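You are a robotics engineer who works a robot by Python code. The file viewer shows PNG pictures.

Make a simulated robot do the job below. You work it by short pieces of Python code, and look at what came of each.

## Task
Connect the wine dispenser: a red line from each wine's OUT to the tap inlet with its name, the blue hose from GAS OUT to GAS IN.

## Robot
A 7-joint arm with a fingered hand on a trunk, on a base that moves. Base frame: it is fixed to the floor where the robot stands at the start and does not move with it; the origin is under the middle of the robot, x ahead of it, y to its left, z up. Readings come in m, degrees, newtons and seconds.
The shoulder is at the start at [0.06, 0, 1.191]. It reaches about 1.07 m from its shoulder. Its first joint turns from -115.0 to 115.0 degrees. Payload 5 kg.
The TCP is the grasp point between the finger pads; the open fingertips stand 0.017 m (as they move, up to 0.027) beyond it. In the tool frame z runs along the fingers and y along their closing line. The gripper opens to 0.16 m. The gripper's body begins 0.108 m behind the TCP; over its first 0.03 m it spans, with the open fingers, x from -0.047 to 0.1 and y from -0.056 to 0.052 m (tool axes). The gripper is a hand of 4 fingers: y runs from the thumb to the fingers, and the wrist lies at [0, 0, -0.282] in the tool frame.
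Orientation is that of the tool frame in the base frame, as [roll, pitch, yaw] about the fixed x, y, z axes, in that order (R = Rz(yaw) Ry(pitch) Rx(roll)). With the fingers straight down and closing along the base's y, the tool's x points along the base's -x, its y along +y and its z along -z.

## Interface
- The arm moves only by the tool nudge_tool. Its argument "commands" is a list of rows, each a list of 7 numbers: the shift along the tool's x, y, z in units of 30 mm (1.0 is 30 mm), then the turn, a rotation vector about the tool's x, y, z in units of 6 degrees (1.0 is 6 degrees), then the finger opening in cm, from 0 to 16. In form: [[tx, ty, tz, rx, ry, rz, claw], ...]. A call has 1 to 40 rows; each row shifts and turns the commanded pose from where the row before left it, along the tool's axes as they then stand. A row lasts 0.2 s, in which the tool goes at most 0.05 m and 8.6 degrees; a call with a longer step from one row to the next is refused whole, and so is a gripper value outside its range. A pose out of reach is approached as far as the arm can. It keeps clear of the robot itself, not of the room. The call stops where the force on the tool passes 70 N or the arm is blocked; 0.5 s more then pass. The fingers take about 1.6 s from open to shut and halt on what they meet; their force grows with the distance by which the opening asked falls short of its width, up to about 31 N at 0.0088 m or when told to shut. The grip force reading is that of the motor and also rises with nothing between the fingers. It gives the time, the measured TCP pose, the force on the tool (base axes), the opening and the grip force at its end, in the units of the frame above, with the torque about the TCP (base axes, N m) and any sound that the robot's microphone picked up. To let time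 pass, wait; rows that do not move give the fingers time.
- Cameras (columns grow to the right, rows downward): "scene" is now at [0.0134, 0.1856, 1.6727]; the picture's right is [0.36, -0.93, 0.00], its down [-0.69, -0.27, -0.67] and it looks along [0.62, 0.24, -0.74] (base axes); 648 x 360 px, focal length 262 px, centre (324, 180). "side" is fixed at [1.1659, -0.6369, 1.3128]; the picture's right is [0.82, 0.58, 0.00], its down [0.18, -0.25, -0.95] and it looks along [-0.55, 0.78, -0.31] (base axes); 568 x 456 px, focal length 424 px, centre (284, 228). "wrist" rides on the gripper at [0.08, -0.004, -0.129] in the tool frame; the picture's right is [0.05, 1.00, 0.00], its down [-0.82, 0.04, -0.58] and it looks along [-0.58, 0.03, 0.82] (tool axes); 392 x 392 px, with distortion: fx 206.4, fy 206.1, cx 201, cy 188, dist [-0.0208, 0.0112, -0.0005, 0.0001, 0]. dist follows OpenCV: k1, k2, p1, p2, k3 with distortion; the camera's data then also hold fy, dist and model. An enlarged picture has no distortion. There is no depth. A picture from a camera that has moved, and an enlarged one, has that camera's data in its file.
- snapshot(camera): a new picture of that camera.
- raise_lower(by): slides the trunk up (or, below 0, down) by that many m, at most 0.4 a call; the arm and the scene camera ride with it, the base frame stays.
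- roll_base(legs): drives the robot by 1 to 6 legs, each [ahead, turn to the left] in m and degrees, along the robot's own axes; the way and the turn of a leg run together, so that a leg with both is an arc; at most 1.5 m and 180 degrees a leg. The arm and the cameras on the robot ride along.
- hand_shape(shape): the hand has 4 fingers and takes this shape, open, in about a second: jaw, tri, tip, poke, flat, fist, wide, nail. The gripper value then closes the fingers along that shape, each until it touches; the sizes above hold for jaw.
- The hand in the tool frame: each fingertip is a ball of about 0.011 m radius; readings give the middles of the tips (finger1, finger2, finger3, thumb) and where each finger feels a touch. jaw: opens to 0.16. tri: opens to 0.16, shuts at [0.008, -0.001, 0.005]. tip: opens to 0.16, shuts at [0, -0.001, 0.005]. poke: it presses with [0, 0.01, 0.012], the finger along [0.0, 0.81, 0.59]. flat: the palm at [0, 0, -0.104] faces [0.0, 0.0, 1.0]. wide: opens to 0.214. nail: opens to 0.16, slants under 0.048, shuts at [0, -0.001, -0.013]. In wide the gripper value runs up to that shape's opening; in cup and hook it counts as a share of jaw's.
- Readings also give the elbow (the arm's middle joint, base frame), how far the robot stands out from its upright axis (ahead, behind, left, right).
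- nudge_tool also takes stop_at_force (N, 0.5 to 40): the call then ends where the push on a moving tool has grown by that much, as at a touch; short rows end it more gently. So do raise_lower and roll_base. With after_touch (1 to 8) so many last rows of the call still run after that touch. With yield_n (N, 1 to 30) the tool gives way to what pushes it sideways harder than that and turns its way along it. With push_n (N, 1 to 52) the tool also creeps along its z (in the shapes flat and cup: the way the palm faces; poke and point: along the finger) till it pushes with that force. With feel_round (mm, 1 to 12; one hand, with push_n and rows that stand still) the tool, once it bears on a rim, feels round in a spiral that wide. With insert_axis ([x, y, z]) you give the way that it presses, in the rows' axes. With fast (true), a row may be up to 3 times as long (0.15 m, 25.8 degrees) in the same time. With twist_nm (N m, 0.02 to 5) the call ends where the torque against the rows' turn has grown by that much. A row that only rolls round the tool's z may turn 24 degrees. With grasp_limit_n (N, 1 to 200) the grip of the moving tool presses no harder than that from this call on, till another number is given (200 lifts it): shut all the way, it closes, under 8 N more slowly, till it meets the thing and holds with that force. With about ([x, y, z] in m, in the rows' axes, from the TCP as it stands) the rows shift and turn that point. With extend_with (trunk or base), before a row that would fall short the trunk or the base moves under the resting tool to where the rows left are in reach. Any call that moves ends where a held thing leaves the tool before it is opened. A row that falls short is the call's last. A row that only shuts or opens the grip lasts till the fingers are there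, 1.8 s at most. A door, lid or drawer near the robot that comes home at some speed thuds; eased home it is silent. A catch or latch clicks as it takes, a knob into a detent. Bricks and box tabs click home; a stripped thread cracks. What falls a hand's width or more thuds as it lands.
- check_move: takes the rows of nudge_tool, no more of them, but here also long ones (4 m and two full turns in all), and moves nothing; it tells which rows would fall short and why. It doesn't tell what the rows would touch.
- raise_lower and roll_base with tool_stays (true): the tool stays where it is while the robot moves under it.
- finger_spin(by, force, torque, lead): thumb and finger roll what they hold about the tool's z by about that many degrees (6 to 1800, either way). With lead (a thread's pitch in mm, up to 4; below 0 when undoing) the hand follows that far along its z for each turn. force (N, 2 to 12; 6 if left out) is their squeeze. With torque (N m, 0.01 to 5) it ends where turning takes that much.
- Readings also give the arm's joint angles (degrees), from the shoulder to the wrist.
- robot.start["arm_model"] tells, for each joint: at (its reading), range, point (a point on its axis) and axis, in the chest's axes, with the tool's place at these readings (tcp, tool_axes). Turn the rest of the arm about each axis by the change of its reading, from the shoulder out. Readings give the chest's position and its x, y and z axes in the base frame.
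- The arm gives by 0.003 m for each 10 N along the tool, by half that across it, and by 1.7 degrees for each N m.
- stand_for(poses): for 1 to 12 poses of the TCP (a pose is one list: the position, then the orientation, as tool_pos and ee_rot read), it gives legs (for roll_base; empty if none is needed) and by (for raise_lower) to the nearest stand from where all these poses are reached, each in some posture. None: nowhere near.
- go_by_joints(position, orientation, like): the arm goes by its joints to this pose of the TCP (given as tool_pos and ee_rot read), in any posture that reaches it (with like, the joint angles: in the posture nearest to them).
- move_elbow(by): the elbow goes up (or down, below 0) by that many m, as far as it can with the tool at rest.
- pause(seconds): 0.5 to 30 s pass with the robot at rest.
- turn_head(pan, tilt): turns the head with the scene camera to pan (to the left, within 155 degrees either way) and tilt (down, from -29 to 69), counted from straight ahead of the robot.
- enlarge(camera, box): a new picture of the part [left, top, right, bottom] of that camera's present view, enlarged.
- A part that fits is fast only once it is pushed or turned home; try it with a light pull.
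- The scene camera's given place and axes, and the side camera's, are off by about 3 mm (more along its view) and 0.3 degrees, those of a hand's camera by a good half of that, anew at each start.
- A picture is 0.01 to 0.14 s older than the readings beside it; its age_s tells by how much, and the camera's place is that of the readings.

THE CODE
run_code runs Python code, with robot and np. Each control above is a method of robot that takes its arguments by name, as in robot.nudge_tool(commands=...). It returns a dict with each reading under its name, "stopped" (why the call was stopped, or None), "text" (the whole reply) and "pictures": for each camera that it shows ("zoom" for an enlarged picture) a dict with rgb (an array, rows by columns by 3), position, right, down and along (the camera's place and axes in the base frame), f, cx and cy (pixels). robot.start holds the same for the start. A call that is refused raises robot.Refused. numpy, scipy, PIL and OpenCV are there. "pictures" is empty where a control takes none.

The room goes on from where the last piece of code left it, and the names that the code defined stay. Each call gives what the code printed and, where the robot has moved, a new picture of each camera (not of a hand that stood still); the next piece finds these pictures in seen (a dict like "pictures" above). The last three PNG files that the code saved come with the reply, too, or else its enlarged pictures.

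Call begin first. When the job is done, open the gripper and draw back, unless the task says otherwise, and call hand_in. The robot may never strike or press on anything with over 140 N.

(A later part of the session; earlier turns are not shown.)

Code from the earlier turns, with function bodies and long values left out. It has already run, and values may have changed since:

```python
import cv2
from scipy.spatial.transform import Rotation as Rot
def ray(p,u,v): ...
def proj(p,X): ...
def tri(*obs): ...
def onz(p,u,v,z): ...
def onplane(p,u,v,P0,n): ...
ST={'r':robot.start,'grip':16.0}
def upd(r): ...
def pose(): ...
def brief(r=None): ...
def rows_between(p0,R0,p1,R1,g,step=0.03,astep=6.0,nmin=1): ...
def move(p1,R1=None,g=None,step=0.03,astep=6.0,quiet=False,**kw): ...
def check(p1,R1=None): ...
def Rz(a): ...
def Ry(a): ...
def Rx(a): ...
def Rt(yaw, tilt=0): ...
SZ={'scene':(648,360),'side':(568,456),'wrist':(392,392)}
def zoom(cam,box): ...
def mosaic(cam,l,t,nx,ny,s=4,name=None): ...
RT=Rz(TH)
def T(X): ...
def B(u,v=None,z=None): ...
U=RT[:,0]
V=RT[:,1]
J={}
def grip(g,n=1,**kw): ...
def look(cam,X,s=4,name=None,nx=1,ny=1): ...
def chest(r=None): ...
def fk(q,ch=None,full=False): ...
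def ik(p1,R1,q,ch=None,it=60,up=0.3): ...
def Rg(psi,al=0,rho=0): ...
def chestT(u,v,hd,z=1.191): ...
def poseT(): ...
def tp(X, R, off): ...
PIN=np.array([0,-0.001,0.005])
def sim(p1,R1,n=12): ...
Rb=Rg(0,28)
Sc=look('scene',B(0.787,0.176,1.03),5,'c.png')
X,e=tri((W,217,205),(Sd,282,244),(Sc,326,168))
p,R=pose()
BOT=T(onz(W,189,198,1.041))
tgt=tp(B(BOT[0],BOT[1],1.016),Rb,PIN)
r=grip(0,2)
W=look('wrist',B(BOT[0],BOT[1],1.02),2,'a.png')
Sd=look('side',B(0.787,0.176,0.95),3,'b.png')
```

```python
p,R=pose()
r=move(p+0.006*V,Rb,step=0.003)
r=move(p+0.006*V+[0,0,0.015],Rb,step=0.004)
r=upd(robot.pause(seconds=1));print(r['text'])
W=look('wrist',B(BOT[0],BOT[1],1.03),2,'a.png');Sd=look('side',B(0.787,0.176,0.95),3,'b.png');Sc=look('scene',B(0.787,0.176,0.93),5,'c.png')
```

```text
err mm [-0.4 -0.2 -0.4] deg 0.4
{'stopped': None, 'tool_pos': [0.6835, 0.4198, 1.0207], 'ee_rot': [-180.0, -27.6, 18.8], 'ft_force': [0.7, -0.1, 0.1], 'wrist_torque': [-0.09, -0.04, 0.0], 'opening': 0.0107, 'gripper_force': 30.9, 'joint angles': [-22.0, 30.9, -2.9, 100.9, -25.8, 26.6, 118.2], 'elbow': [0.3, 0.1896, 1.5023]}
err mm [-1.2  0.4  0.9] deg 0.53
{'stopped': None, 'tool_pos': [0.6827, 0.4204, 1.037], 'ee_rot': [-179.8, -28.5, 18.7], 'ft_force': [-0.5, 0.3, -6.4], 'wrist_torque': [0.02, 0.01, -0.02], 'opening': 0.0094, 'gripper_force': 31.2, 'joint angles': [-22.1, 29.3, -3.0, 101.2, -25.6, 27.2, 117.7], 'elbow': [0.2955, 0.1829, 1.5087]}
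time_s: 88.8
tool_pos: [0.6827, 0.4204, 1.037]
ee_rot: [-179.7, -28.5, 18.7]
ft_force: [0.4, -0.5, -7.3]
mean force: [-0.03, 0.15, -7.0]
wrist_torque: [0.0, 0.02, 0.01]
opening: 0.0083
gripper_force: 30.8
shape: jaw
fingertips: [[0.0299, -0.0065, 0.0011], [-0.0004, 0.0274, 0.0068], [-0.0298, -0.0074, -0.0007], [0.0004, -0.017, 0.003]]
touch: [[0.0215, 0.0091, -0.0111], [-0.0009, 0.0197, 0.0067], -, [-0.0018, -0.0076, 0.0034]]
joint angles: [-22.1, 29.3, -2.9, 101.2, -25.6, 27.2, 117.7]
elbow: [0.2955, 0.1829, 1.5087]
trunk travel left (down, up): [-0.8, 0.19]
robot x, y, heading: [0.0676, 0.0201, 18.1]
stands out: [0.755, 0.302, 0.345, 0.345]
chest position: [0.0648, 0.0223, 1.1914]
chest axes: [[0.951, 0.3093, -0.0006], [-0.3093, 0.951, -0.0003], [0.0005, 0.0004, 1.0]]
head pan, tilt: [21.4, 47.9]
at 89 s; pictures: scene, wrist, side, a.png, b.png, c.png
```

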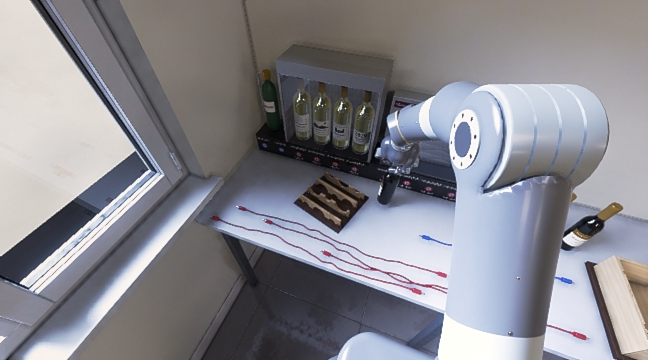

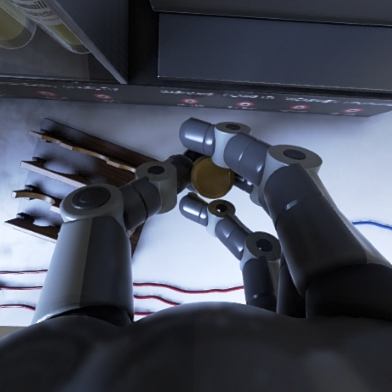

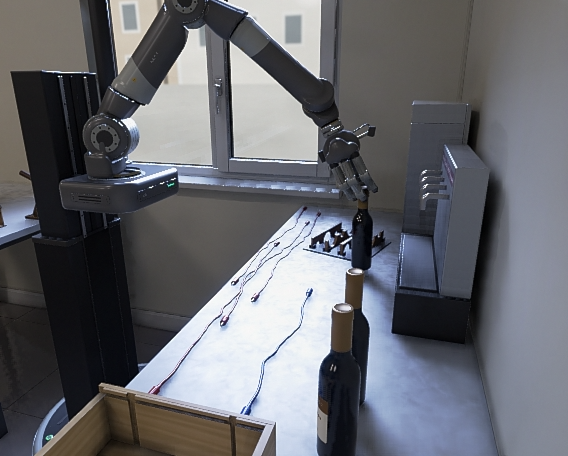

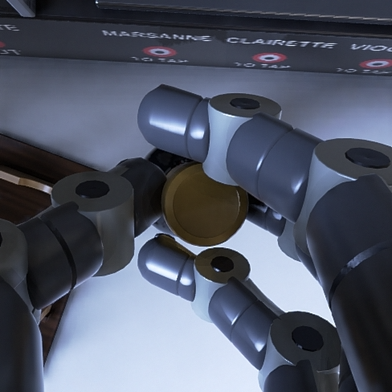

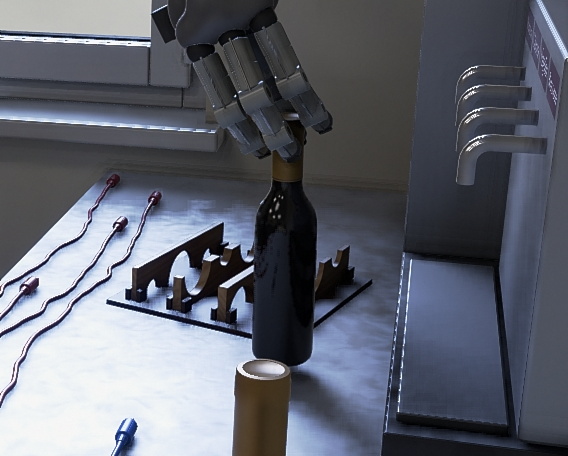

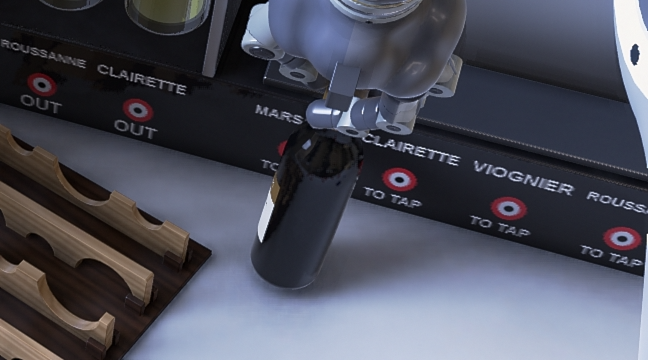

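```python
p,R=pose()
t1=tp(B(0.79,-0.23,1.036),Rb,PIN);t2=tp(B(0.96,-0.24,1.036),Rb,PIN)
sim(t1,Rb);sim(t2,Rb);check(t2,Rb)
r=move(tp(B(0.785,0.0,1.036),Rb,PIN),Rb,step=0.01,stop_at_force=None) if False else move(tp(B(0.785,0.0,1.036),Rb,PIN),Rb,step=0.01)
print(r.get('touch'),r['fingertips'])
Sd=look('side',B(0.785,0.0,0.95),2.5,'b.png')
```

```text
sim [ 40.  34.  23.  95. -11.  31.  60.] 0.0 0.0
sim [ 25.  59.  16.  49. -20.  55.  58.] 0.0 0.0
every row is in reach
fingertips at the last pose, as now bent (base frame): [[1.009, 0.094, 1.053], [0.997, 0.055, 1.034], [0.958, 0.078, 1.026], [0.981, 0.096, 1.037]]
err mm [-0.8 -0.8  0.3] deg 0.1
{'stopped': None, 'tool_pos': [0.7404, 0.2505, 1.0407], 'ee_rot': [-179.9, -28.0, 18.8], 'ft_force': [-0.5, -0.2, -7.1], 'wrist_torque': [0.06, 0.06, 0.02], 'opening': 0.0058, 'gripper_force': 30.9, 'joint angles': [6.9, 25.8, 9.3, 106.5, -16.9, 23.4, 93.2], 'elbow': [0.3223, 0.0877, 1.5225]}
[[0.0205, 0.0082, -0.0095], [-0.0012, 0.0197, 0.0055], None, [-0.0008, -0.0077, 0.0039]] [[0.0302, -0.0076, 0.0021], [-0.0004, 0.0274, 0.0068], [-0.0304, -0.0079, -0.0007], [-0.0006, -0.0187, 0.0045]]
at 93 s; pictures: scene, wrist, side, b.png
```

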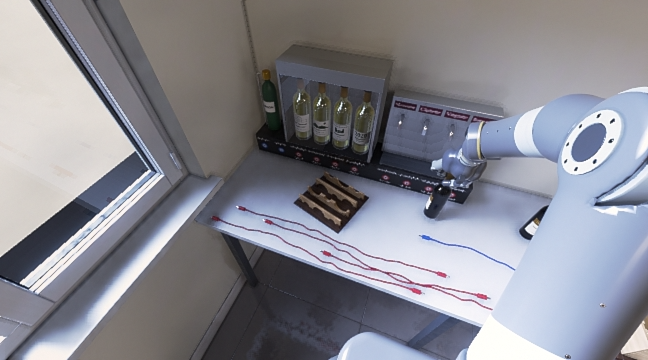

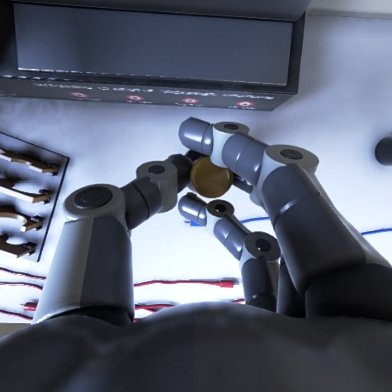

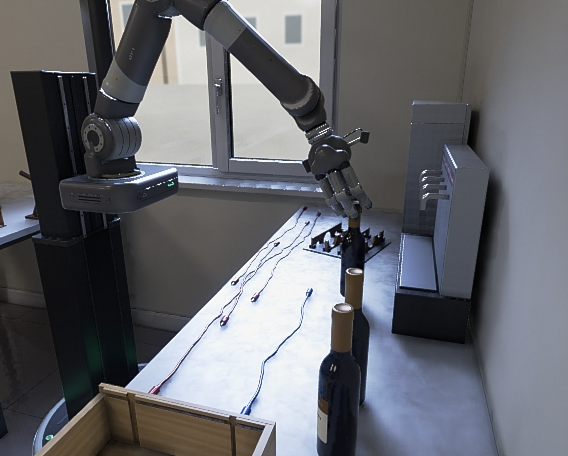

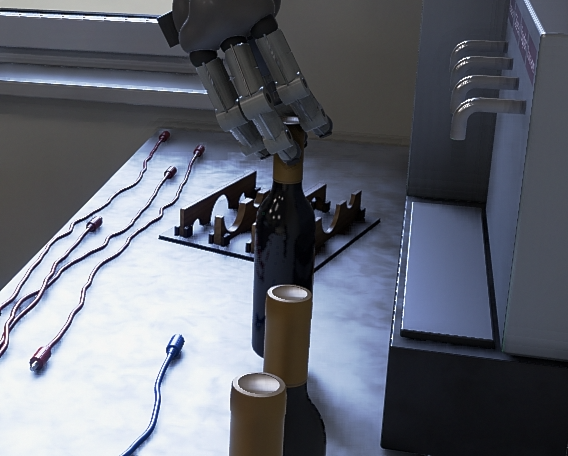

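```python
r=move(tp(B(0.80,-0.215,1.036),Rb,PIN),Rb,step=0.01)
r=move(tp(B(0.96,-0.235,1.036),Rb,PIN),Rb,step=0.01)
print(r.get('touch'),r['fingertips'])
Sd=look('side',B(0.96,-0.235,0.93),1.6,'b.png')
```

```text
err mm [-0.2 -0.7 -0.6] deg 0.2
{'stopped': None, 'tool_pos': [0.8245, 0.0519, 1.0398], 'ee_rot': [-179.8, -28.0, 18.8], 'ft_force': [-0.1, 0.0, -5.6], 'wrist_torque': [0.02, 0.05, -0.03], 'opening': 0.0052, 'gripper_force': 31.2, 'joint angles': [37.3, 34.4, 21.6, 94.8, -11.0, 30.9, 61.9], 'elbow': [0.3627, -0.0308, 1.4905]}
err mm [-1.  -1.4 -2.2] deg 0.1
{'stopped': None, 'tool_pos': [0.9816, 0.0838, 1.0382], 'ee_rot': [-179.9, -28.0, 18.8], 'ft_force': [0.0, -0.7, -6.9], 'wrist_torque': [0.02, 0.06, 0.0], 'opening': 0.0052, 'gripper_force': 31.5, 'joint angles': [24.7, 58.2, 15.9, 49.9, -19.9, 54.1, 58.4], 'elbow': [0.4702, 0.0116, 1.3647]}
[[0.0211, 0.0072, -0.0088], [-0.0005, 0.0201, 0.0061], None, [-0.0013, -0.008, 0.0036]] [[0.0302, -0.0076, 0.0021], [-0.0004, 0.0274, 0.0068], [-0.0303, -0.0092, 0.0002], [-0.0006, -0.0187, 0.0045]]
at 102 s; pictures: scene, wrist, side, b.png
```

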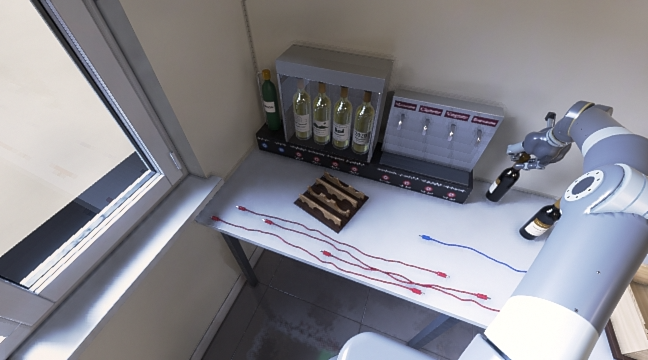

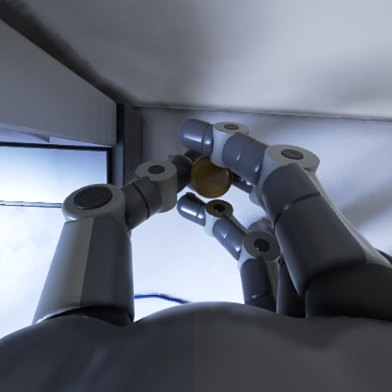

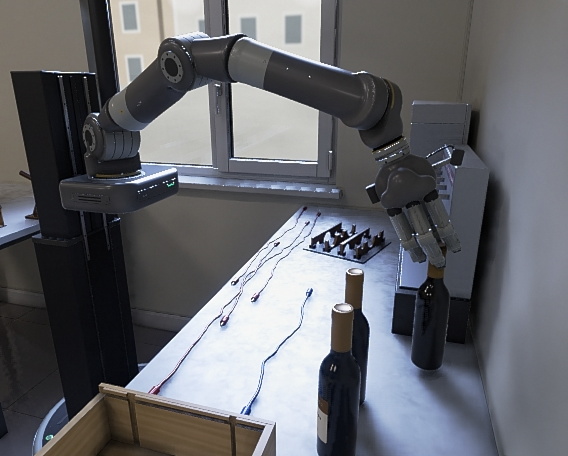

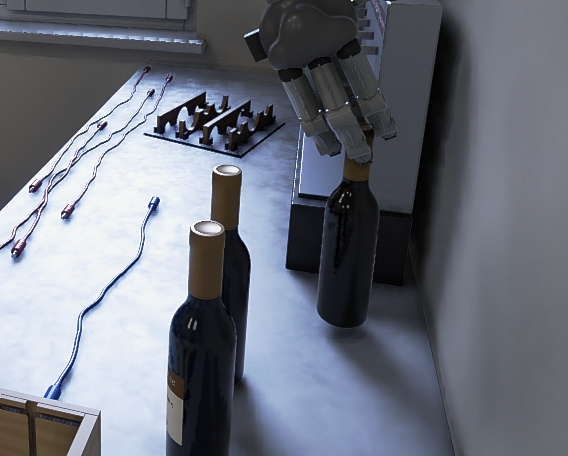

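```python
r=move(tp(B(0.96,-0.235,1.012),Rb,PIN),Rb,step=0.002,stop_at_force=5)
r=upd(robot.pause(seconds=0.6));print(r['mean force'],T(r['tool_pos']))
Sc=look('scene',B(0.96,-0.235,0.92),4,'c.png');Sd=look('side',B(0.96,-0.235,0.93),2,'b.png')
```

```text
err mm [ 0.3 -0.1  6.2] deg 0.1
{'stopped': "stopped in row 11: the force on the tool changed by as much as was asked; the commanded pose now lies on the row's line, as far along as the tool got", 'tool_pos': [0.9829, 0.0851, 1.0226], 'ee_rot': [-179.9, -28.0, 18.7], 'ft_force': [0.4, 0.9, -3.4], 'wrist_torque': [-0.01, 0.02, -0.05], 'opening': 0.0039, 'gripper_force': 31.1, 'joint angles': [24.6, 59.2, 15.7, 50.3, -19.4, 52.3, 58.9], 'elbow': [0.4717, 0.0089, 1.3552]}
[0.25, 0.06, -4.25] [ 0.9579 -0.2363  1.0226]
at 105 s; pictures: scene, wrist, side, c.png, b.png
```

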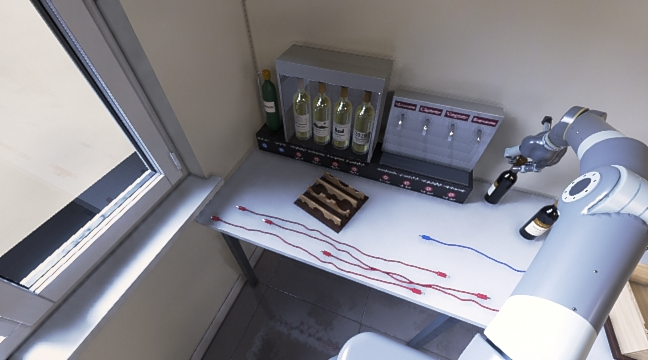

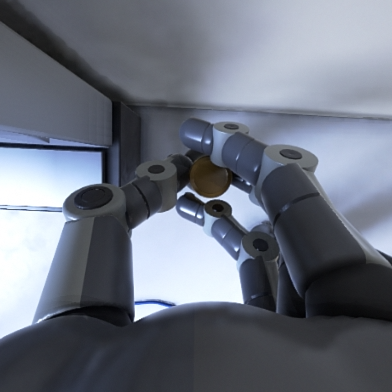

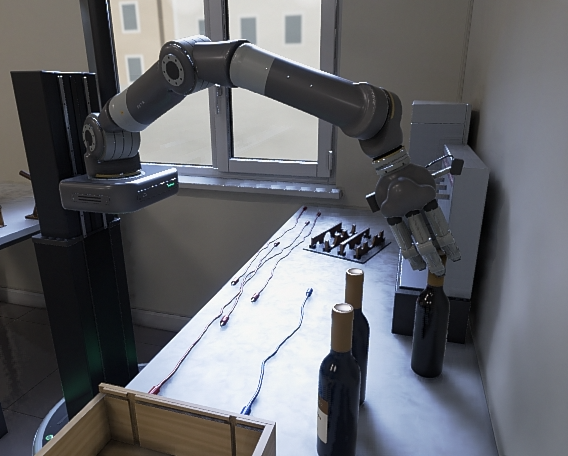

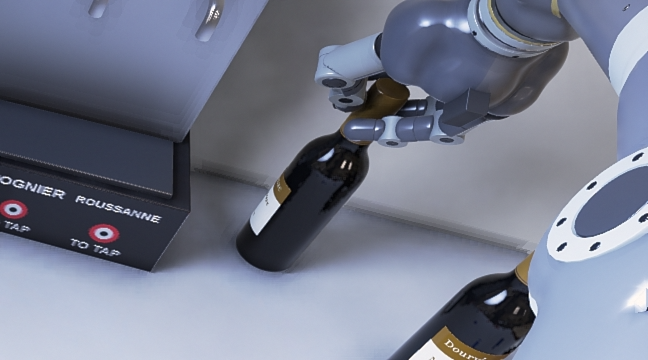

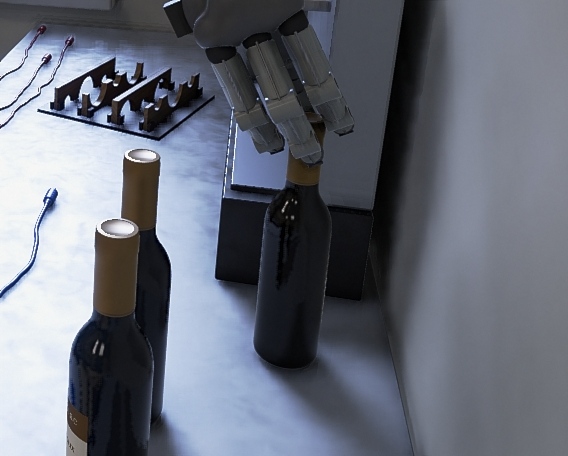

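```python
p,R=pose()
r=move(p-[0,0,0.002],Rb,step=0.001)
r=upd(robot.pause(seconds=0.6));print(r['mean force'])
for lim in [15,7,3]:
    r=grip(0,3,grasp_limit_n=lim);print(lim,r['opening'],r['gripper_force'],r['mean force'],r['fingertips'])
for g in [2.0,2.6,3.2,4.0,5.5]:
    r=grip(g,2);print(g,r['opening'],r['gripper_force'],r['mean force'],r.get('touch'))
W=look('wrist',B(0.96,-0.24,1.03),2,'a.png');Sd=look('side',B(0.96,-0.235,0.93),2,'b.png')
```

```text
err mm [0.6 0.5 2.2] deg 0.2
{'stopped': None, 'tool_pos': [0.9836, 0.0855, 1.0228], 'ee_rot': [-179.8, -28.1, 18.7], 'ft_force': [0.0, -1.2, -1.3], 'wrist_torque': [-0.02, 0.0, -0.01], 'opening': 0.0039, 'gripper_force': 31.5, 'joint angles': [24.4, 59.3, 15.6, 50.1, -19.4, 52.2, 59.0], 'elbow': [0.4707, 0.011, 1.3569]}
[0.45, 0.06, -0.02]
15 0.0046 15.6 [1.06, 0.01, 0.99] [[0.0304, -0.0052, 0.0031], [0.0, 0.0265, 0.0071], [-0.0303, -0.0035, 0.0033], [-0.0002, -0.0195, 0.0049]]
7 0.0052 7.0 [0.79, -0.17, 1.35] [[0.0298, -0.0015, 0.0033], [0.0001, 0.0239, 0.0079], [-0.0304, -0.0001, 0.0037], [-0.0004, -0.0211, 0.0056]]
3 0.0063 3.6 [0.59, -0.5, 1.77] [[0.0299, 0.0018, 0.0064], [0.0001, 0.0239, 0.0079], [-0.03, 0.0023, 0.0049], [0.0004, -0.022, 0.005]]
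2.0 0.0205 0.1 [0.32, -0.59, -0.02] [None, [0.0001, 0.015, 0.0075], None, [-0.0006, -0.0138, 0.0032]]
2.6 0.026 0.1 [0.33, -0.56, -0.78] [None, [-0.0002, 0.0154, 0.0053], None, [-0.0003, -0.0141, 0.0046]]
3.2 0.0321 0.0 [0.42, -0.55, -0.33] [None, [0.0002, 0.0183, 0.006], None, None]
4.0 0.0393 0.1 [0.17, -0.37, 0.09] None
5.5 0.0546 0.0 [0.02, -0.27, -0.1] None
at 118 s; pictures: scene, wrist, side, a.png, b.png
```

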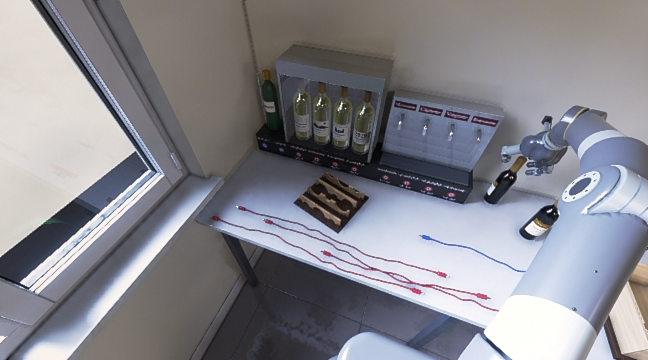

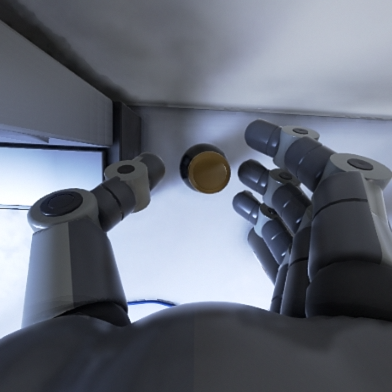

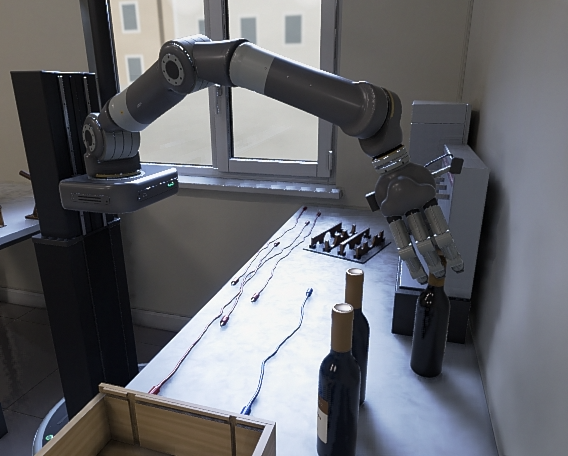

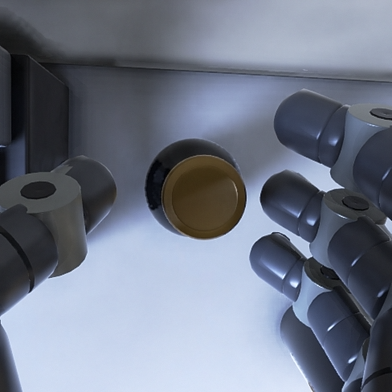

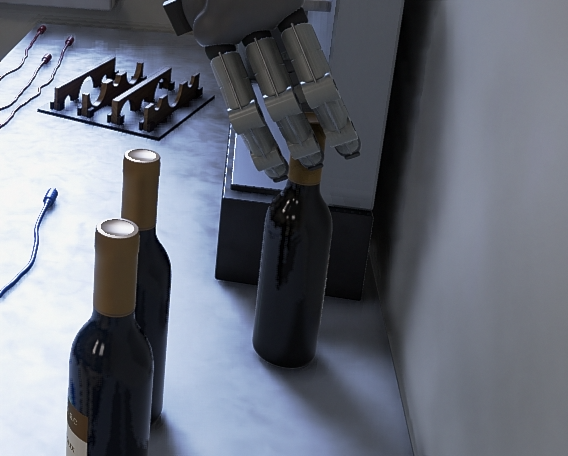

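```python
BOT2=T(onz(W,204,197,1.041));print(BOT2)
p,R=pose()
r=move(p+[0,0,0.06]-0.015*U-0.003*V,Rb,step=0.01,grasp_limit_n=200)
r=move(B(0.78,-0.2,1.16),Rb)
r=move(B(0.62,0.30,1.16),Rg(0,10))
r=upd(robot.roll_base(legs=[[0,90],[0.33,0],[0,-90]],tool_stays=True));brief();print(r['robot x, y, heading'],T(r['chest position']))
```

```text
[ 0.9604 -0.2422  1.041 ]
err mm [ 0.   2.5 -3.2] deg 0.6
{'stopped': None, 'tool_pos': [0.9684, 0.0799, 1.0798], 'ee_rot': [179.8, -27.7, 18.4], 'ft_force': [0.1, -0.5, 0.6], 'wrist_torque': [-0.03, -0.01, 0.02], 'opening': 0.0545, 'gripper_force': 0.1, 'joint angles': [24.6, 53.5, 14.7, 52.2, -19.5, 56.9, 58.1], 'elbow': [0.4553, 0.0105, 1.3921]}
err mm [-0.4 -2.5 -0.1] deg 0.2
{'stopped': None, 'tool_pos': [0.8024, 0.0595, 1.1599], 'ee_rot': [-180.0, -28.2, 18.8], 'ft_force': [-0.1, -0.1, 0.3], 'wrist_torque': [-0.01, -0.01, 0.04], 'opening': 0.0545, 'gripper_force': 0.0, 'joint angles': [36.9, 23.1, 21.4, 92.5, -10.3, 45.5, 57.5], 'elbow': [0.3037, -0.0074, 1.5305]}
err mm [-2.  -2.  -0.6] deg 0.29
{'stopped': None, 'tool_pos': [0.4882, 0.4818, 1.1594], 'ee_rot': [179.8, -10.2, 18.9], 'ft_force': [0.4, 0.9, 0.1], 'wrist_torque': [0.02, -0.02, 0.03], 'opening': 0.0548, 'gripper_force': 0.0, 'joint angles': [-12.0, 19.5, 28.9, 94.5, -37.9, 72.2, 115.5], 'elbow': [0.2522, 0.1373, 1.5435]}
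{'stopped': None, 'tool_pos': [0.4871, 0.49, 1.1595], 'ee_rot': [179.9, -10.0, 19.6], 'ft_force': [0.0, -0.1, 0.7], 'wrist_torque': [0.02, 0.02, -0.01], 'opening': 0.0548, 'gripper_force': 0.1, 'joint angles': [21.0, 3.9, 19.7, 112.6, -18.2, 62.9, 70.7], 'elbow': [0.0893, 0.3617, 1.5755]}
[-0.0353, 0.3364, 18.5] [0.0754 0.3268 1.1908]
at 158 s; pictures: scene, wrist, side
```

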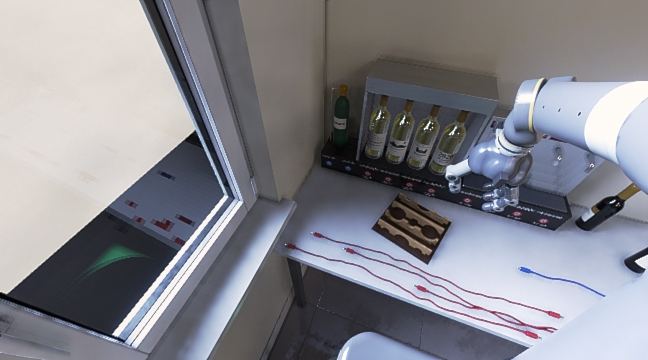

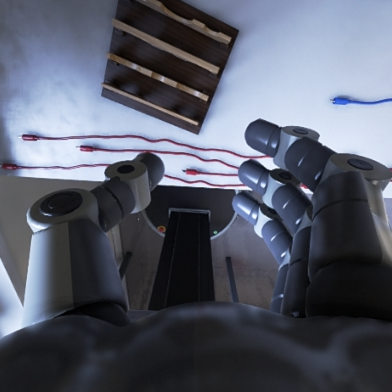

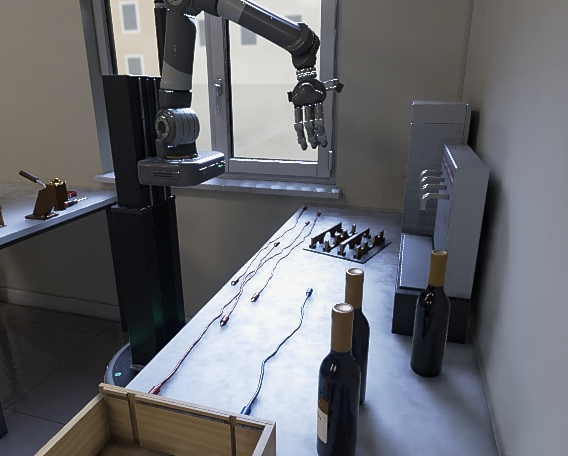

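```python
r=upd(robot.turn_head(pan=-5,tilt=40))
r=upd(robot.hand_shape(shape='tip'));r=grip(4.0)
R1=Rg(0,60)
r=move(B(0.78,0.25,1.0),Rg(0,25))
r=upd(robot.raise_lower(by=-0.24,tool_stays=True));brief();print(r['chest position'])
sim(B(0.80,0.20,0.90),Rg(0,45))
r=move(B(0.80,0.20,0.90),Rg(0,45))
W=look('wrist',B(0.9,0.204,0.84),6,'a.png');Sc=look('scene',B(0.9,0.48,0.84),6,'c.png')
```

```text
err mm [-0.5 -1.8 -0.1] deg 0.43
{'stopped': None, 'tool_pos': [0.6573, 0.4862, 0.9999], 'ee_rot': [179.7, -24.8, 19.2], 'ft_force': [-0.6, 1.0, -0.6], 'wrist_torque': [0.0, 0.01, -0.01], 'opening': 0.0409, 'gripper_force': 0.2, 'joint angles': [18.8, 30.6, 13.7, 105.4, -15.5, 23.6, 83.0], 'elbow': [0.2519, 0.3575, 1.5023]}
{'stopped': None, 'tool_pos': [0.6571, 0.4877, 0.9998], 'ee_rot': [179.5, -24.9, 19.3], 'ft_force': [-0.3, 0.8, -0.2], 'wrist_torque': [0.02, 0.03, 0.02], 'opening': 0.0409, 'gripper_force': 0.1, 'joint angles': [23.5, 16.1, 19.5, 88.9, -19.7, 59.7, 68.9], 'elbow': [0.1654, 0.3513, 1.3136]}
[-0.0342, 0.3346, 0.9514]
sim [ 42.  19.  31. 112.   9.  10.  61.] 0.0 0.0
err mm [-0.3 -2.9 -0.9] deg 0.18
{'stopped': None, 'tool_pos': [0.6926, 0.4442, 0.8991], 'ee_rot': [-179.8, -44.9, 18.6], 'ft_force': [-0.1, -0.3, -0.7], 'wrist_torque': [-0.01, -0.03, 0.0], 'opening': 0.0411, 'gripper_force': 0.1, 'joint angles': [41.4, 18.9, 30.8, 111.6, 10.2, 9.9, 59.5], 'elbow': [0.1784, 0.3093, 1.309]}
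at 171 s; pictures: scene, wrist, side, a.png, c.png
```

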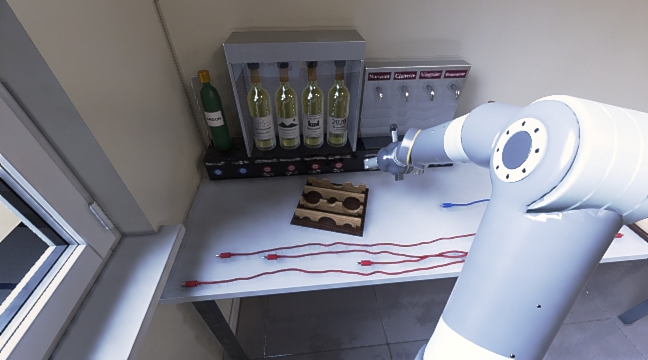

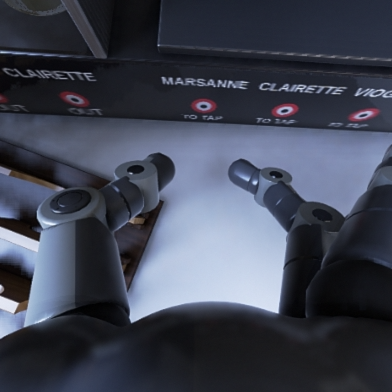

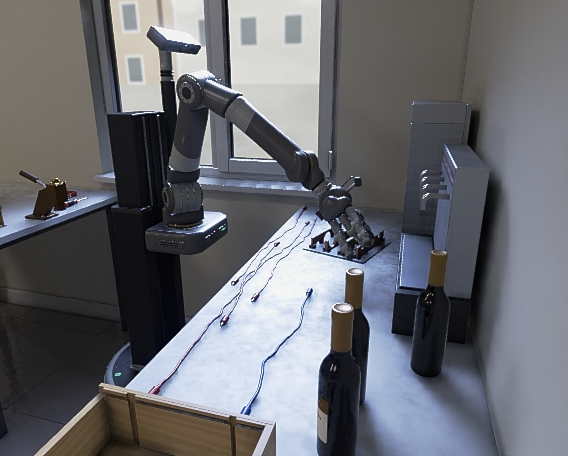

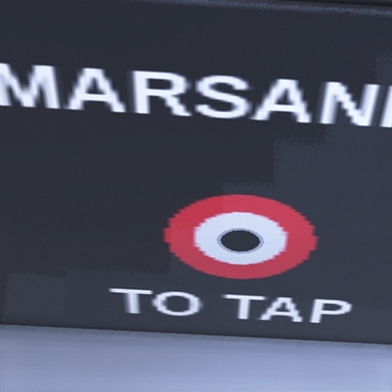

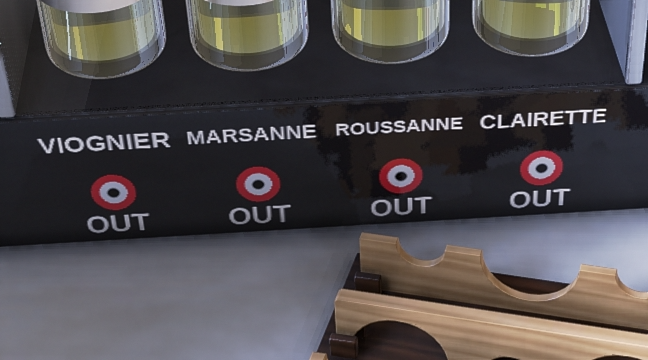

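```python
def zoom_at(cam,X,s=6,p=None):
    p=p or robot.snapshot(camera=cam)['pictures'][cam]
    u,v=proj(p,X);Wd,H=SZ[cam];w,h=Wd/s,H/s
    l=min(max(u-w/2,0),Wd-w);t=min(max(v-h/2,0),H-h)
    return zoom(cam,[l,t,l+w,t+h])
def rectify(z,P0,e1,e2,half=(0.02,0.02),res=0.0001):
    a=np.arange(-half[0],half[0]+res/2,res);b=np.arange(-half[1],half[1]+res/2,res)
    A,Bb=np.meshgrid(a,b);X=np.array(P0)+A[...,None]*e1+Bb[...,None]*e2
    d=X-z['position'];zz=d@z['along']
    mu=(z['cx']+z['f']*(d@z['right'])/zz-0.5).astype('f4');mv=(z['cy']+z.get('fy',z['f'])*(d@z['down'])/zz-0.5).astype('f4')
    return cv2.remap(z['rgb'],mu,mv,cv2.INTER_LINEAR),X
ZUP=np.array([0,0,1.])
def find_socket(z,X0,blue=False):
    im,X=rectify(z,X0,-V,-ZUP,(0.026,0.026),0.0002)
    f=im.astype(float)
    col=(f[...,2]-f[...,0]>45) if blue else (f[...,0]-f[...,1]>45)
    col=cv2.morphologyEx(col.astype('u1'),cv2.MORPH_CLOSE,np.ones((3,3)))
    cs,_=cv2.findContours(col,cv2.RETR_EXTERNAL,cv2.CHAIN_APPROX_NONE)
    if not cs:return None
    c=max(cs,key=cv2.contourArea)
    if len(c)<60:return None
    (cx,cy),(a,b),an=cv2.fitEllipse(c)
    if abs(a-b)>0.2*a or abs(cv2.contourArea(c)/(np.pi*a*b/4)-1)>0.04 or a<90:return None
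    m=np.zeros(col.shape,'u1');cv2.circle(m,(int(cx),int(cy)),int(a*0.24),1,-1)
    g=f.mean(2);thr=(np.percentile(g[m>0],90)+np.percentile(g[m>0],5))/2
    ys,xs=np.nonzero((g<thr)&(m>0));hx,hy=xs.mean(),ys.mean()
    to=lambda x,y:np.array(X0)+(x*0.0002-0.026)*(-V)+(y*0.0002-0.026)*(-ZUP)
    return dict(ring=to(cx,cy),hole=to(hx,hy),d=(a*0.2,b*0.2),hd=2*np.sqrt(len(xs)/np.pi)*0.2,im=im)
OBS=[]
def observe(names,cam='wrist'):
    p=robot.snapshot(camera=cam)['pictures'][cam];out=[]
    for k in names:
        X0=B(J[k]);u,v=proj(p,X0)
        if not(30<u<SZ[cam][0]-30 and 25<v<SZ[cam][1]-30) or (X0-p['position'])@p['along']<0.03:continue
        z=zoom_at(cam,X0,4.5 if cam=='wrist' else 6,p);s=find_socket(z,X0,k[0]=='G')
        if s is None:continue
        d=s['ring']-z['position'];dc=np.array([d@z['right'],d@z['down'],d@z['along']])
        OBS.append(dict(k=k,cam=cam,pos=z['position'],Rc=np.array([z['right'],z['down'],z['along']]).T,xy=dc[:2]/dc[2],pose=pose(),s=s))
        out.append(k);print(cam,k,T(s['ring']),np.round(T(s['hole']-s['ring'])*1000,1),np.round(s['d'],1),round(s['hd'],1))
    return out
observe(J);observe(J,'scene')
r=upd(robot.raise_lower(by=-0.08,tool_stays=True));brief()
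for (u,v,z,ps,al) in [(0.80,0.10,0.92,0,60),(0.80,0.0,0.88,0,40),(0.78,0.12,0.92,25,45),(0.80,0.30,0.95,-20,50),(0.80,0.42,0.93,0,60)]:
    r=move(B(u,v,z),Rg(ps,al),quiet=True);print(r['joint angles']);robot.pause(seconds=0.5);observe(J)
```

```text
wrist CO [0.9    0.3431 0.8275] [-0.   0.4 -0.7] [28.8 29. ] 7.7
wrist MT [0.9    0.1952 0.8269] [ 0.  -0.  -0.8] [28.5 29.3] 7.7
wrist CT [0.9    0.1001 0.8263] [ 0.  -0.9 -0.9] [27.8 29.2] 7.8
scene GO [0.9    0.793  0.8401] [ 0.   0.2 -0.4] [27.6 27.8] 5.2
scene GI [0.9    0.7024 0.84  ] [ 0.   0.1 -0.4] [28.2 28.5] 5.2
scene VO [0.9    0.6119 0.8399] [ 0.   0.  -0.4] [27.6 27.9] 7.3
scene MO [0.9    0.5215 0.8397] [ 0.   0.  -0.4] [27.6 27.8] 7.3
scene RO [0.9    0.4312 0.8395] [ 0.  -0.1 -0.4] [27.6 27.9] 7.2
scene CO [0.9    0.3408 0.8394] [ 0.  -0.1 -0.4] [27.2 27.4] 7.3
{'stopped': None, 'tool_pos': [0.6927, 0.444, 0.8994], 'ee_rot': [-179.8, -44.9, 18.6], 'ft_force': [0.0, -0.2, -0.6], 'wrist_torque': [-0.03, 0.01, 0.02], 'opening': 0.0411, 'gripper_force': 0.0, 'joint angles': [42.2, 12.9, 31.0, 106.1, 6.1, 22.5, 60.0], 'elbow': [0.1403, 0.3236, 1.2433]}
[82.2, 25.7, 66.8, 109.8, 36.2, 5.3, 22.2]
wrist MT [0.9    0.1984 0.8308] [ 0.   0.3 -0.5] [28.6 28.7] 7.6
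wrist CT [0.9    0.1046 0.8303] [ 0.   0.  -0.6] [28.7 28.9] 7.7
wrist VT [0.9    0.0106 0.8298] [ 0.  -0.5 -0.5] [28.2 29.1] 7.6
[51.8, 27.5, 25.2, 85.7, 4.9, 41.4, 36.3]
wrist CT [0.9    0.1148 0.8247] [ 0.   0.3 -1.7] [27.1 30.4] 7.8
wrist VT [0.9    0.0177 0.8242] [ 0.   0.  -1.6] [27.3 30.4] 7.9
wrist RT [ 0.9    -0.0793  0.8243] [ 0.  -0.9 -2.1] [26.7 29.4] 7.9
[64.9, 24.5, 43.8, 91.4, 12.5, 51.8, 8.0]
wrist CO [0.9    0.348  0.8291] [-0.   0.6 -0.7] [28.  28.4] 7.7
wrist MT [0.9    0.2017 0.8281] [-0.   0.2 -0.6] [28.8 29. ] 7.7
wrist CT [0.9    0.1069 0.8275] [-0.   0.  -0.6] [28.8 29.1] 7.7
wrist VT [0.9    0.0117 0.8269] [ 0.  -0.3 -0.6] [29.  29.3] 7.7
[5.8, 7.1, 13.6, 106.1, -57.7, 33.7, 143.8]
wrist RO [0.9    0.4306 0.8263] [-0.   0.3 -1.5] [27.5 29.5] 7.8
wrist CO [0.9    0.3356 0.8259] [ 0.   0.1 -1.4] [27.8 29.5] 7.8
[-73.9, 13.6, -67.5, 117.0, -25.2, -2.2, 130.5]
wrist VO [0.9    0.6167 0.8279] [-0.   0.4 -1. ] [27.5 29.1] 7.7
wrist MO [0.9    0.5223 0.8275] [ 0.   0.2 -1. ] [27.9 29.2] 7.7
wrist RO [0.9    0.4274 0.8271] [ 0.   0.  -0.9] [28.3 29.2] 7.8
wrist CO [0.9    0.3327 0.8266] [ 0.  -0.5 -0.8] [28.2 28.9] 7.7
at 187 s; pictures: scene, wrist, side, 228_zoom.png, 229_zoom.png, 230_zoom.png
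```

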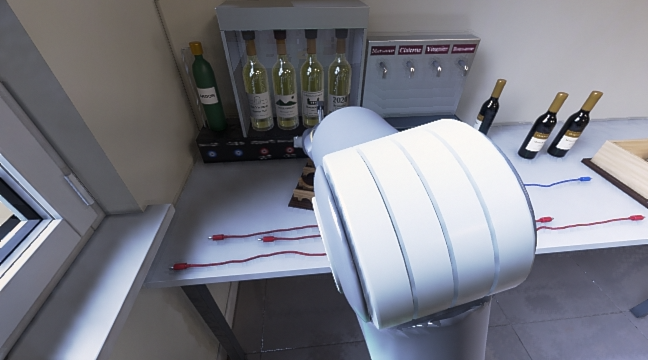

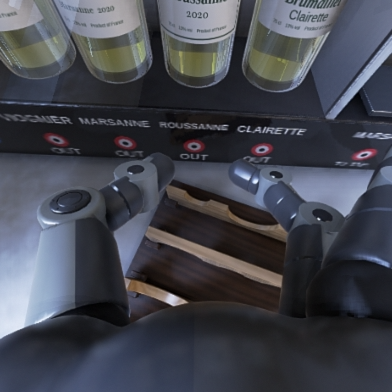

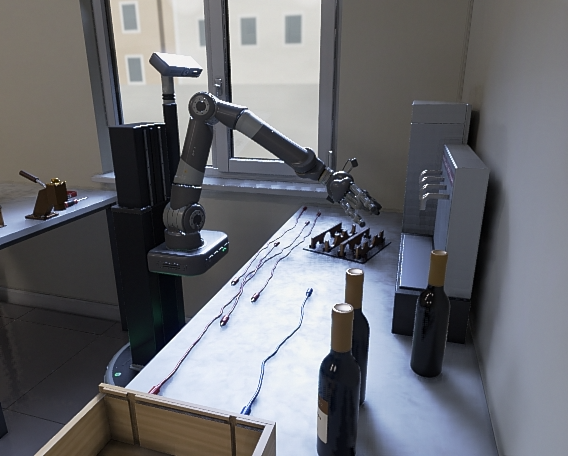

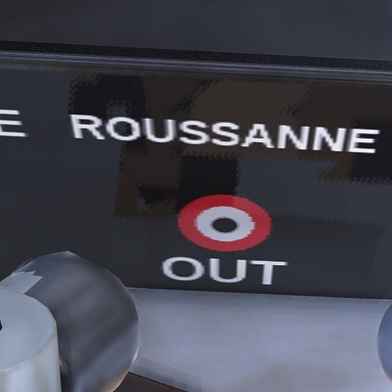

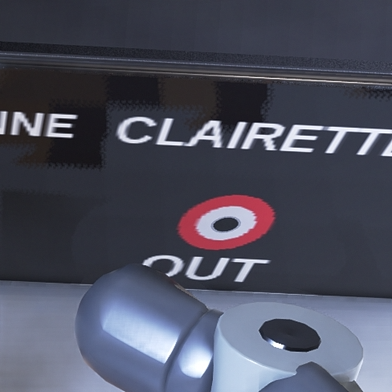

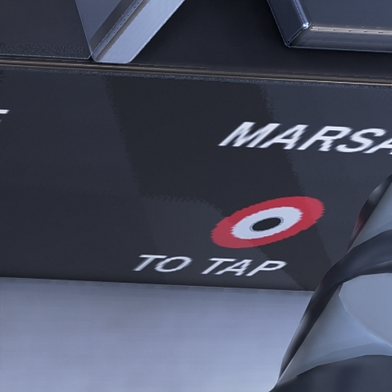

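```python
from scipy.optimize import least_squares
ORD=['GO','GI','VO','MO','RO','CO','MT','CT','VT','RT']
def sock(x,k):
    # x: U0,V(CO),z,dtheta,pitch,gap
    i=ORD.index(k);s=(5-i)*x[4] if i<=5 else -(x[5]+(i-6)*x[4])
    return B(x[0]-s*np.sin(x[3]),x[1]+s*np.cos(x[3]),x[2])
def res(x,full=False):
    out=[]
    for o in OBS:
        o6=6 if o['cam']=='wrist' else 12
        dt=x[o6:o6+3];dr=x[o6+3:o6+6]
        Rc=o['Rc']@Rot.from_rotvec(dr).as_matrix();pos=o['pos']+o['Rc']@dt
        d=Rc.T@(sock(x,o['k'])-pos)
        out+=list((d[:2]/d[2]-o['xy'])*d[2]/(0.0004 if o['cam']=='wrist' else 0.0008))
    if full:return np.array(out).reshape(-1,2)
    return np.r_[out,x[6:9]/0.002,x[9:12]/np.radians(0.2),x[12:15]/0.004,x[15:18]/np.radians(0.3)]
x0=np.r_[0.895,0.343,0.838,0,0.09,0.141,np.zeros(12)]
def fit():
    global XS
    s=least_squares(res,x0,x_scale=0.001);XS=s.x
    C=np.linalg.inv(s.jac.T@s.jac);print(XS[:6],np.sqrt(np.diag(C))[:6]);print('wrist',XS[6:9]*1000,np.degrees(XS[9:12]),np.sqrt(np.diag(C))[6:9]*1000);print('scene',XS[12:15]*1000,np.degrees(XS[15:18]))
    print(np.round(res(XS,True).T*0.4,1))
fit()
for k in ORD:J[k]=T(sock(XS,k));print(k,J[k])
```

```text
[0.8891 0.3375 0.8378 0.0017 0.0901 0.141 ] [0.0005 0.0005 0.0009 0.0009 0.0001 0.0003]
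wrist [ 0.8234  1.2223 -0.117 ] [-0.4485 -0.2863 -0.2694] [0.7377 0.8405 0.822 ]
scene [ 2.0723  3.0656 -3.1399] [-0.2798  0.1336 -0.1339]
[[-1.  -0.4  0.2 -0.1 -0.1 -0.   0.   0.1  0.1 -1.2 -1.3 -1.   1.6  0.9  0.9 -0.4  0.2 -0.1 -0.3  0.3 -0.5  0.7  0.4  0.3  0.7]
 [ 0.5  0.4  0.2  0.   0.   0.   0.  -0.  -0.   0.6  0.5  0.4 -0.7 -1.  -0.9  0.3  0.5  0.3  0.1  0.9  1.  -0.7 -0.7 -0.8 -0.8]]
GO [0.8883 0.788  0.8378]
GI [0.8885 0.6979 0.8378]
VO [0.8887 0.6078 0.8378]
MO [0.8888 0.5177 0.8378]
RO [0.889  0.4276 0.8378]
CO [0.8891 0.3375 0.8378]
MT [0.8893 0.1965 0.8378]
CT [0.8895 0.1064 0.8378]
VT [0.8896 0.0163 0.8378]
RT [ 0.8898 -0.0738  0.8378]
at 187 s; pictures: none, as the robot has not moved
```

```python
r=move(B(0.75,0.36,1.0),Rg(0,25))
r=upd(robot.raise_lower(by=0.2,tool_stays=True));brief()
r=upd(robot.move_elbow(by=0.08));brief()
AL=40;RHO=4
Rp=Rg(90,AL,RHO)
r=move(B(0.68,0.10,1.0),Rg(50,25))
tgt=tp(B(0.675,-0.005,0.87),Rp,PIN);sim(tgt,Rp);check(tgt,Rp)
r=move(tgt,Rp,g=3.2)
r=upd(robot.turn_head(pan=-30,tilt=45))
W=look('wrist',B(0.675,-0.005,0.809),4,'a.png');Sd=look('side',B(0.675,-0.005,0.85),3,'b.png');Sc=look('scene',B(0.675,-0.005,0.85),5,'c.png')
```

```text
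err mm [ 2.9  1.2 -2.4] deg 0.45
{'stopped': None, 'tool_pos': [0.5969, 0.5837, 0.9976], 'ee_rot': [-179.9, -25.0, 19.2], 'ft_force': [-0.5, 0.5, 0.9], 'wrist_torque': [0.01, -0.01, 0.01], 'opening': 0.0412, 'gripper_force': 0.0, 'joint angles': [-34.8, 11.6, -36.5, 84.9, -11.8, 71.5, 67.4], 'elbow': [0.1045, 0.4257, 1.2432]}
{'stopped': None, 'tool_pos': [0.5969, 0.5833, 0.9971], 'ee_rot': [-179.9, -25.0, 19.2], 'ft_force': [-0.5, 0.2, 0.4], 'wrist_torque': [-0.01, -0.01, 0.01], 'opening': 0.0412, 'gripper_force': 0.1, 'joint angles': [-33.8, 19.1, -35.2, 106.3, 8.3, 39.3, 68.4], 'elbow': [0.1381, 0.4635, 1.4249]}
{'stopped': None, 'tool_pos': [0.5967, 0.5822, 0.9986], 'ee_rot': [180.0, -25.0, 19.1], 'ft_force': [0.3, 0.6, 0.5], 'wrist_torque': [0.0, 0.03, 0.03], 'opening': 0.0412, 'gripper_force': 0.1, 'joint angles': [-13.2, 16.5, -10.5, 106.4, -6.6, 37.6, 81.1], 'elbow': [0.1508, 0.4225, 1.4287]}
err mm [ 0.5 -0.8 -2.8] deg 0.21
{'stopped': None, 'tool_pos': [0.612, 0.313, 0.9972], 'ee_rot': [179.8, -25.1, 68.9], 'ft_force': [-0.3, 0.4, 0.1], 'wrist_torque': [-0.02, 0.03, 0.01], 'opening': 0.0412, 'gripper_force': 0.0, 'joint angles': [37.1, 25.2, 4.2, 93.3, 6.7, 72.1, -26.7], 'elbow': [0.2149, 0.2917, 1.4051]}
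sim [ 50.  63.  14.  52. -17. 112. -83.] 0.0 0.0
every row is in reach
fingertips at the last pose, as now bent (base frame): [[0.752, 0.263, 0.916], [0.668, 0.225, 0.874], [0.769, 0.22, 0.878], [0.608, 0.203, 0.872]]
err mm [-1.7 -0.6  4.2] deg 0.45
{'stopped': None, 'tool_pos': [0.6406, 0.2094, 0.8781], 'ee_rot': [175.3, -40.0, 112.0], 'ft_force': [-0.2, -0.4, -0.4], 'wrist_torque': [0.02, -0.01, -0.05], 'opening': 0.0309, 'gripper_force': 0.0, 'joint angles': [49.8, 62.8, 13.4, 51.7, -17.5, 112.2, -83.3], 'elbow': [0.3358, 0.1729, 1.2141]}
at 200 s; pictures: scene, wrist, side, a.png, b.png, c.png
```

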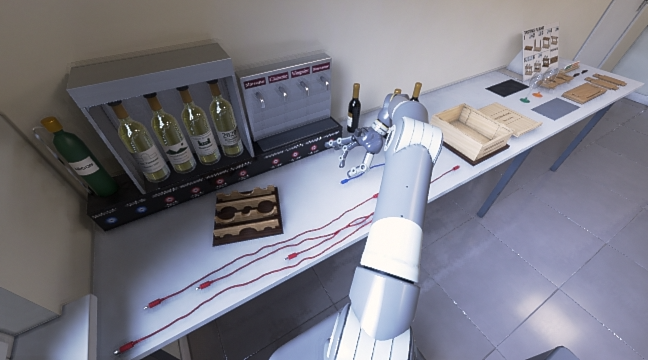

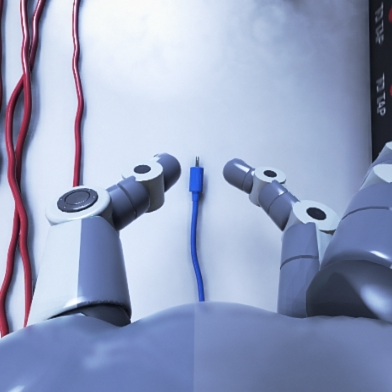

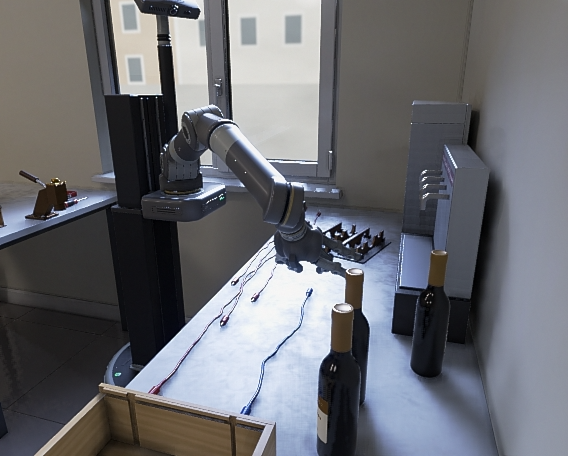

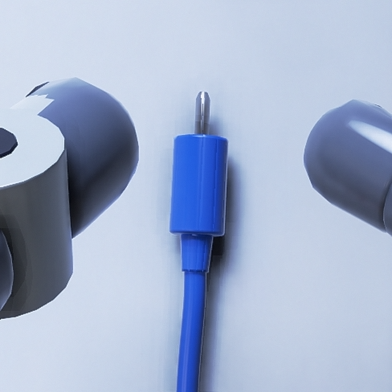

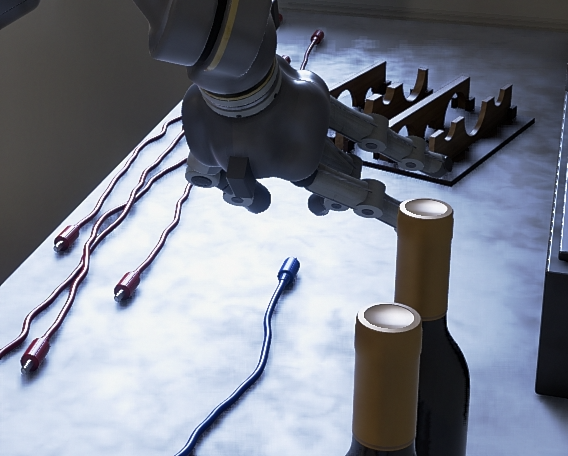

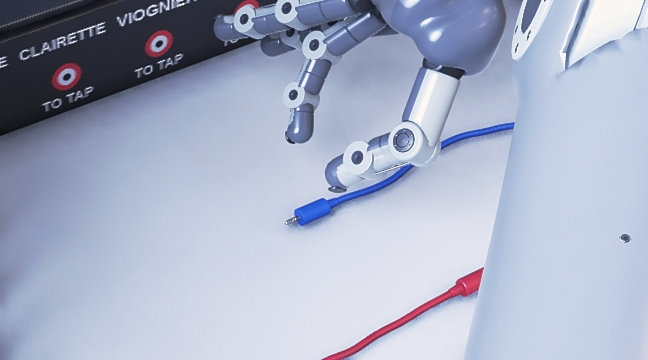

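```python
def corr(p,cam='wrist'):
    o6=6 if cam=='wrist' else 12
    Rc=np.array([p['right'],p['down'],p['along']]).T
    q=dict(p);q['position']=np.array(p['position'])+Rc@XS[o6:o6+3];R2=Rc@Rot.from_rotvec(XS[o6+3:o6+6]).as_matrix()
    q['right'],q['down'],q['along']=R2.T;return q
Wc=corr(W)
pts=dict(fl=(175,139),fr=(227,139),bl=(170,231),br=(224,235),tip=(203,91),pinL=(196,115),pinR=(209,115),rel=(195,270),cabL=(184,330),cabR=(203,330))
for k,uv in pts.items():print(k,T(onz(Wc,*uv,0.809)))
print(tri((Wc,199,186),(Sd,288,269),(corr(Sc,'scene'),314,211)))
print(T(tri((Wc,199,186),(corr(Sc,'scene'),314,211))[0]))
p,R=pose();ft=np.array(ST['r']['fingertips'])
for f in ft:print(f,proj(Wc,p+R@f),proj(W,p+R@f))
print(R.T@(Wc['position']-p),R.T@(W['position']-p))
```

```text
fl [0.6684 0.007  0.809 ]
fr [0.6824 0.0078 0.809 ]
bl [ 0.6683 -0.0178  0.809 ]
br [ 0.6828 -0.0182  0.809 ]
tip [0.6753 0.0206 0.809 ]
pinL [0.6737 0.0139 0.809 ]
pinR [0.6772 0.0141 0.809 ]
rel [ 0.6754 -0.0279  0.809 ]
cabL [ 0.6733 -0.0438  0.809 ]
cabR [ 0.6783 -0.0436  0.809 ]
(array([0.641 , 0.2144, 0.8083]), [0.0017, 0.0037, 0.0029])
[ 0.6756 -0.0049  0.8042]
[ 0.0295  0.1222 -0.0141] [1023.181    80.6081] [1019.5711   91.9419]
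[0.0002 0.0261 0.0059] [353.9286 148.0245] [353.7135 160.288 ]
[-0.0297  0.1242 -0.0151] [847.3169 360.6663] [847.0317 370.1954]
[ 0.0001 -0.0278  0.0037] [ 68.703  140.5276] [ 68.5005 154.1495]
[ 0.0792 -0.0032 -0.1296] [ 0.0801 -0.004  -0.1288]
at 200 s; pictures: none, as the robot has not moved
```

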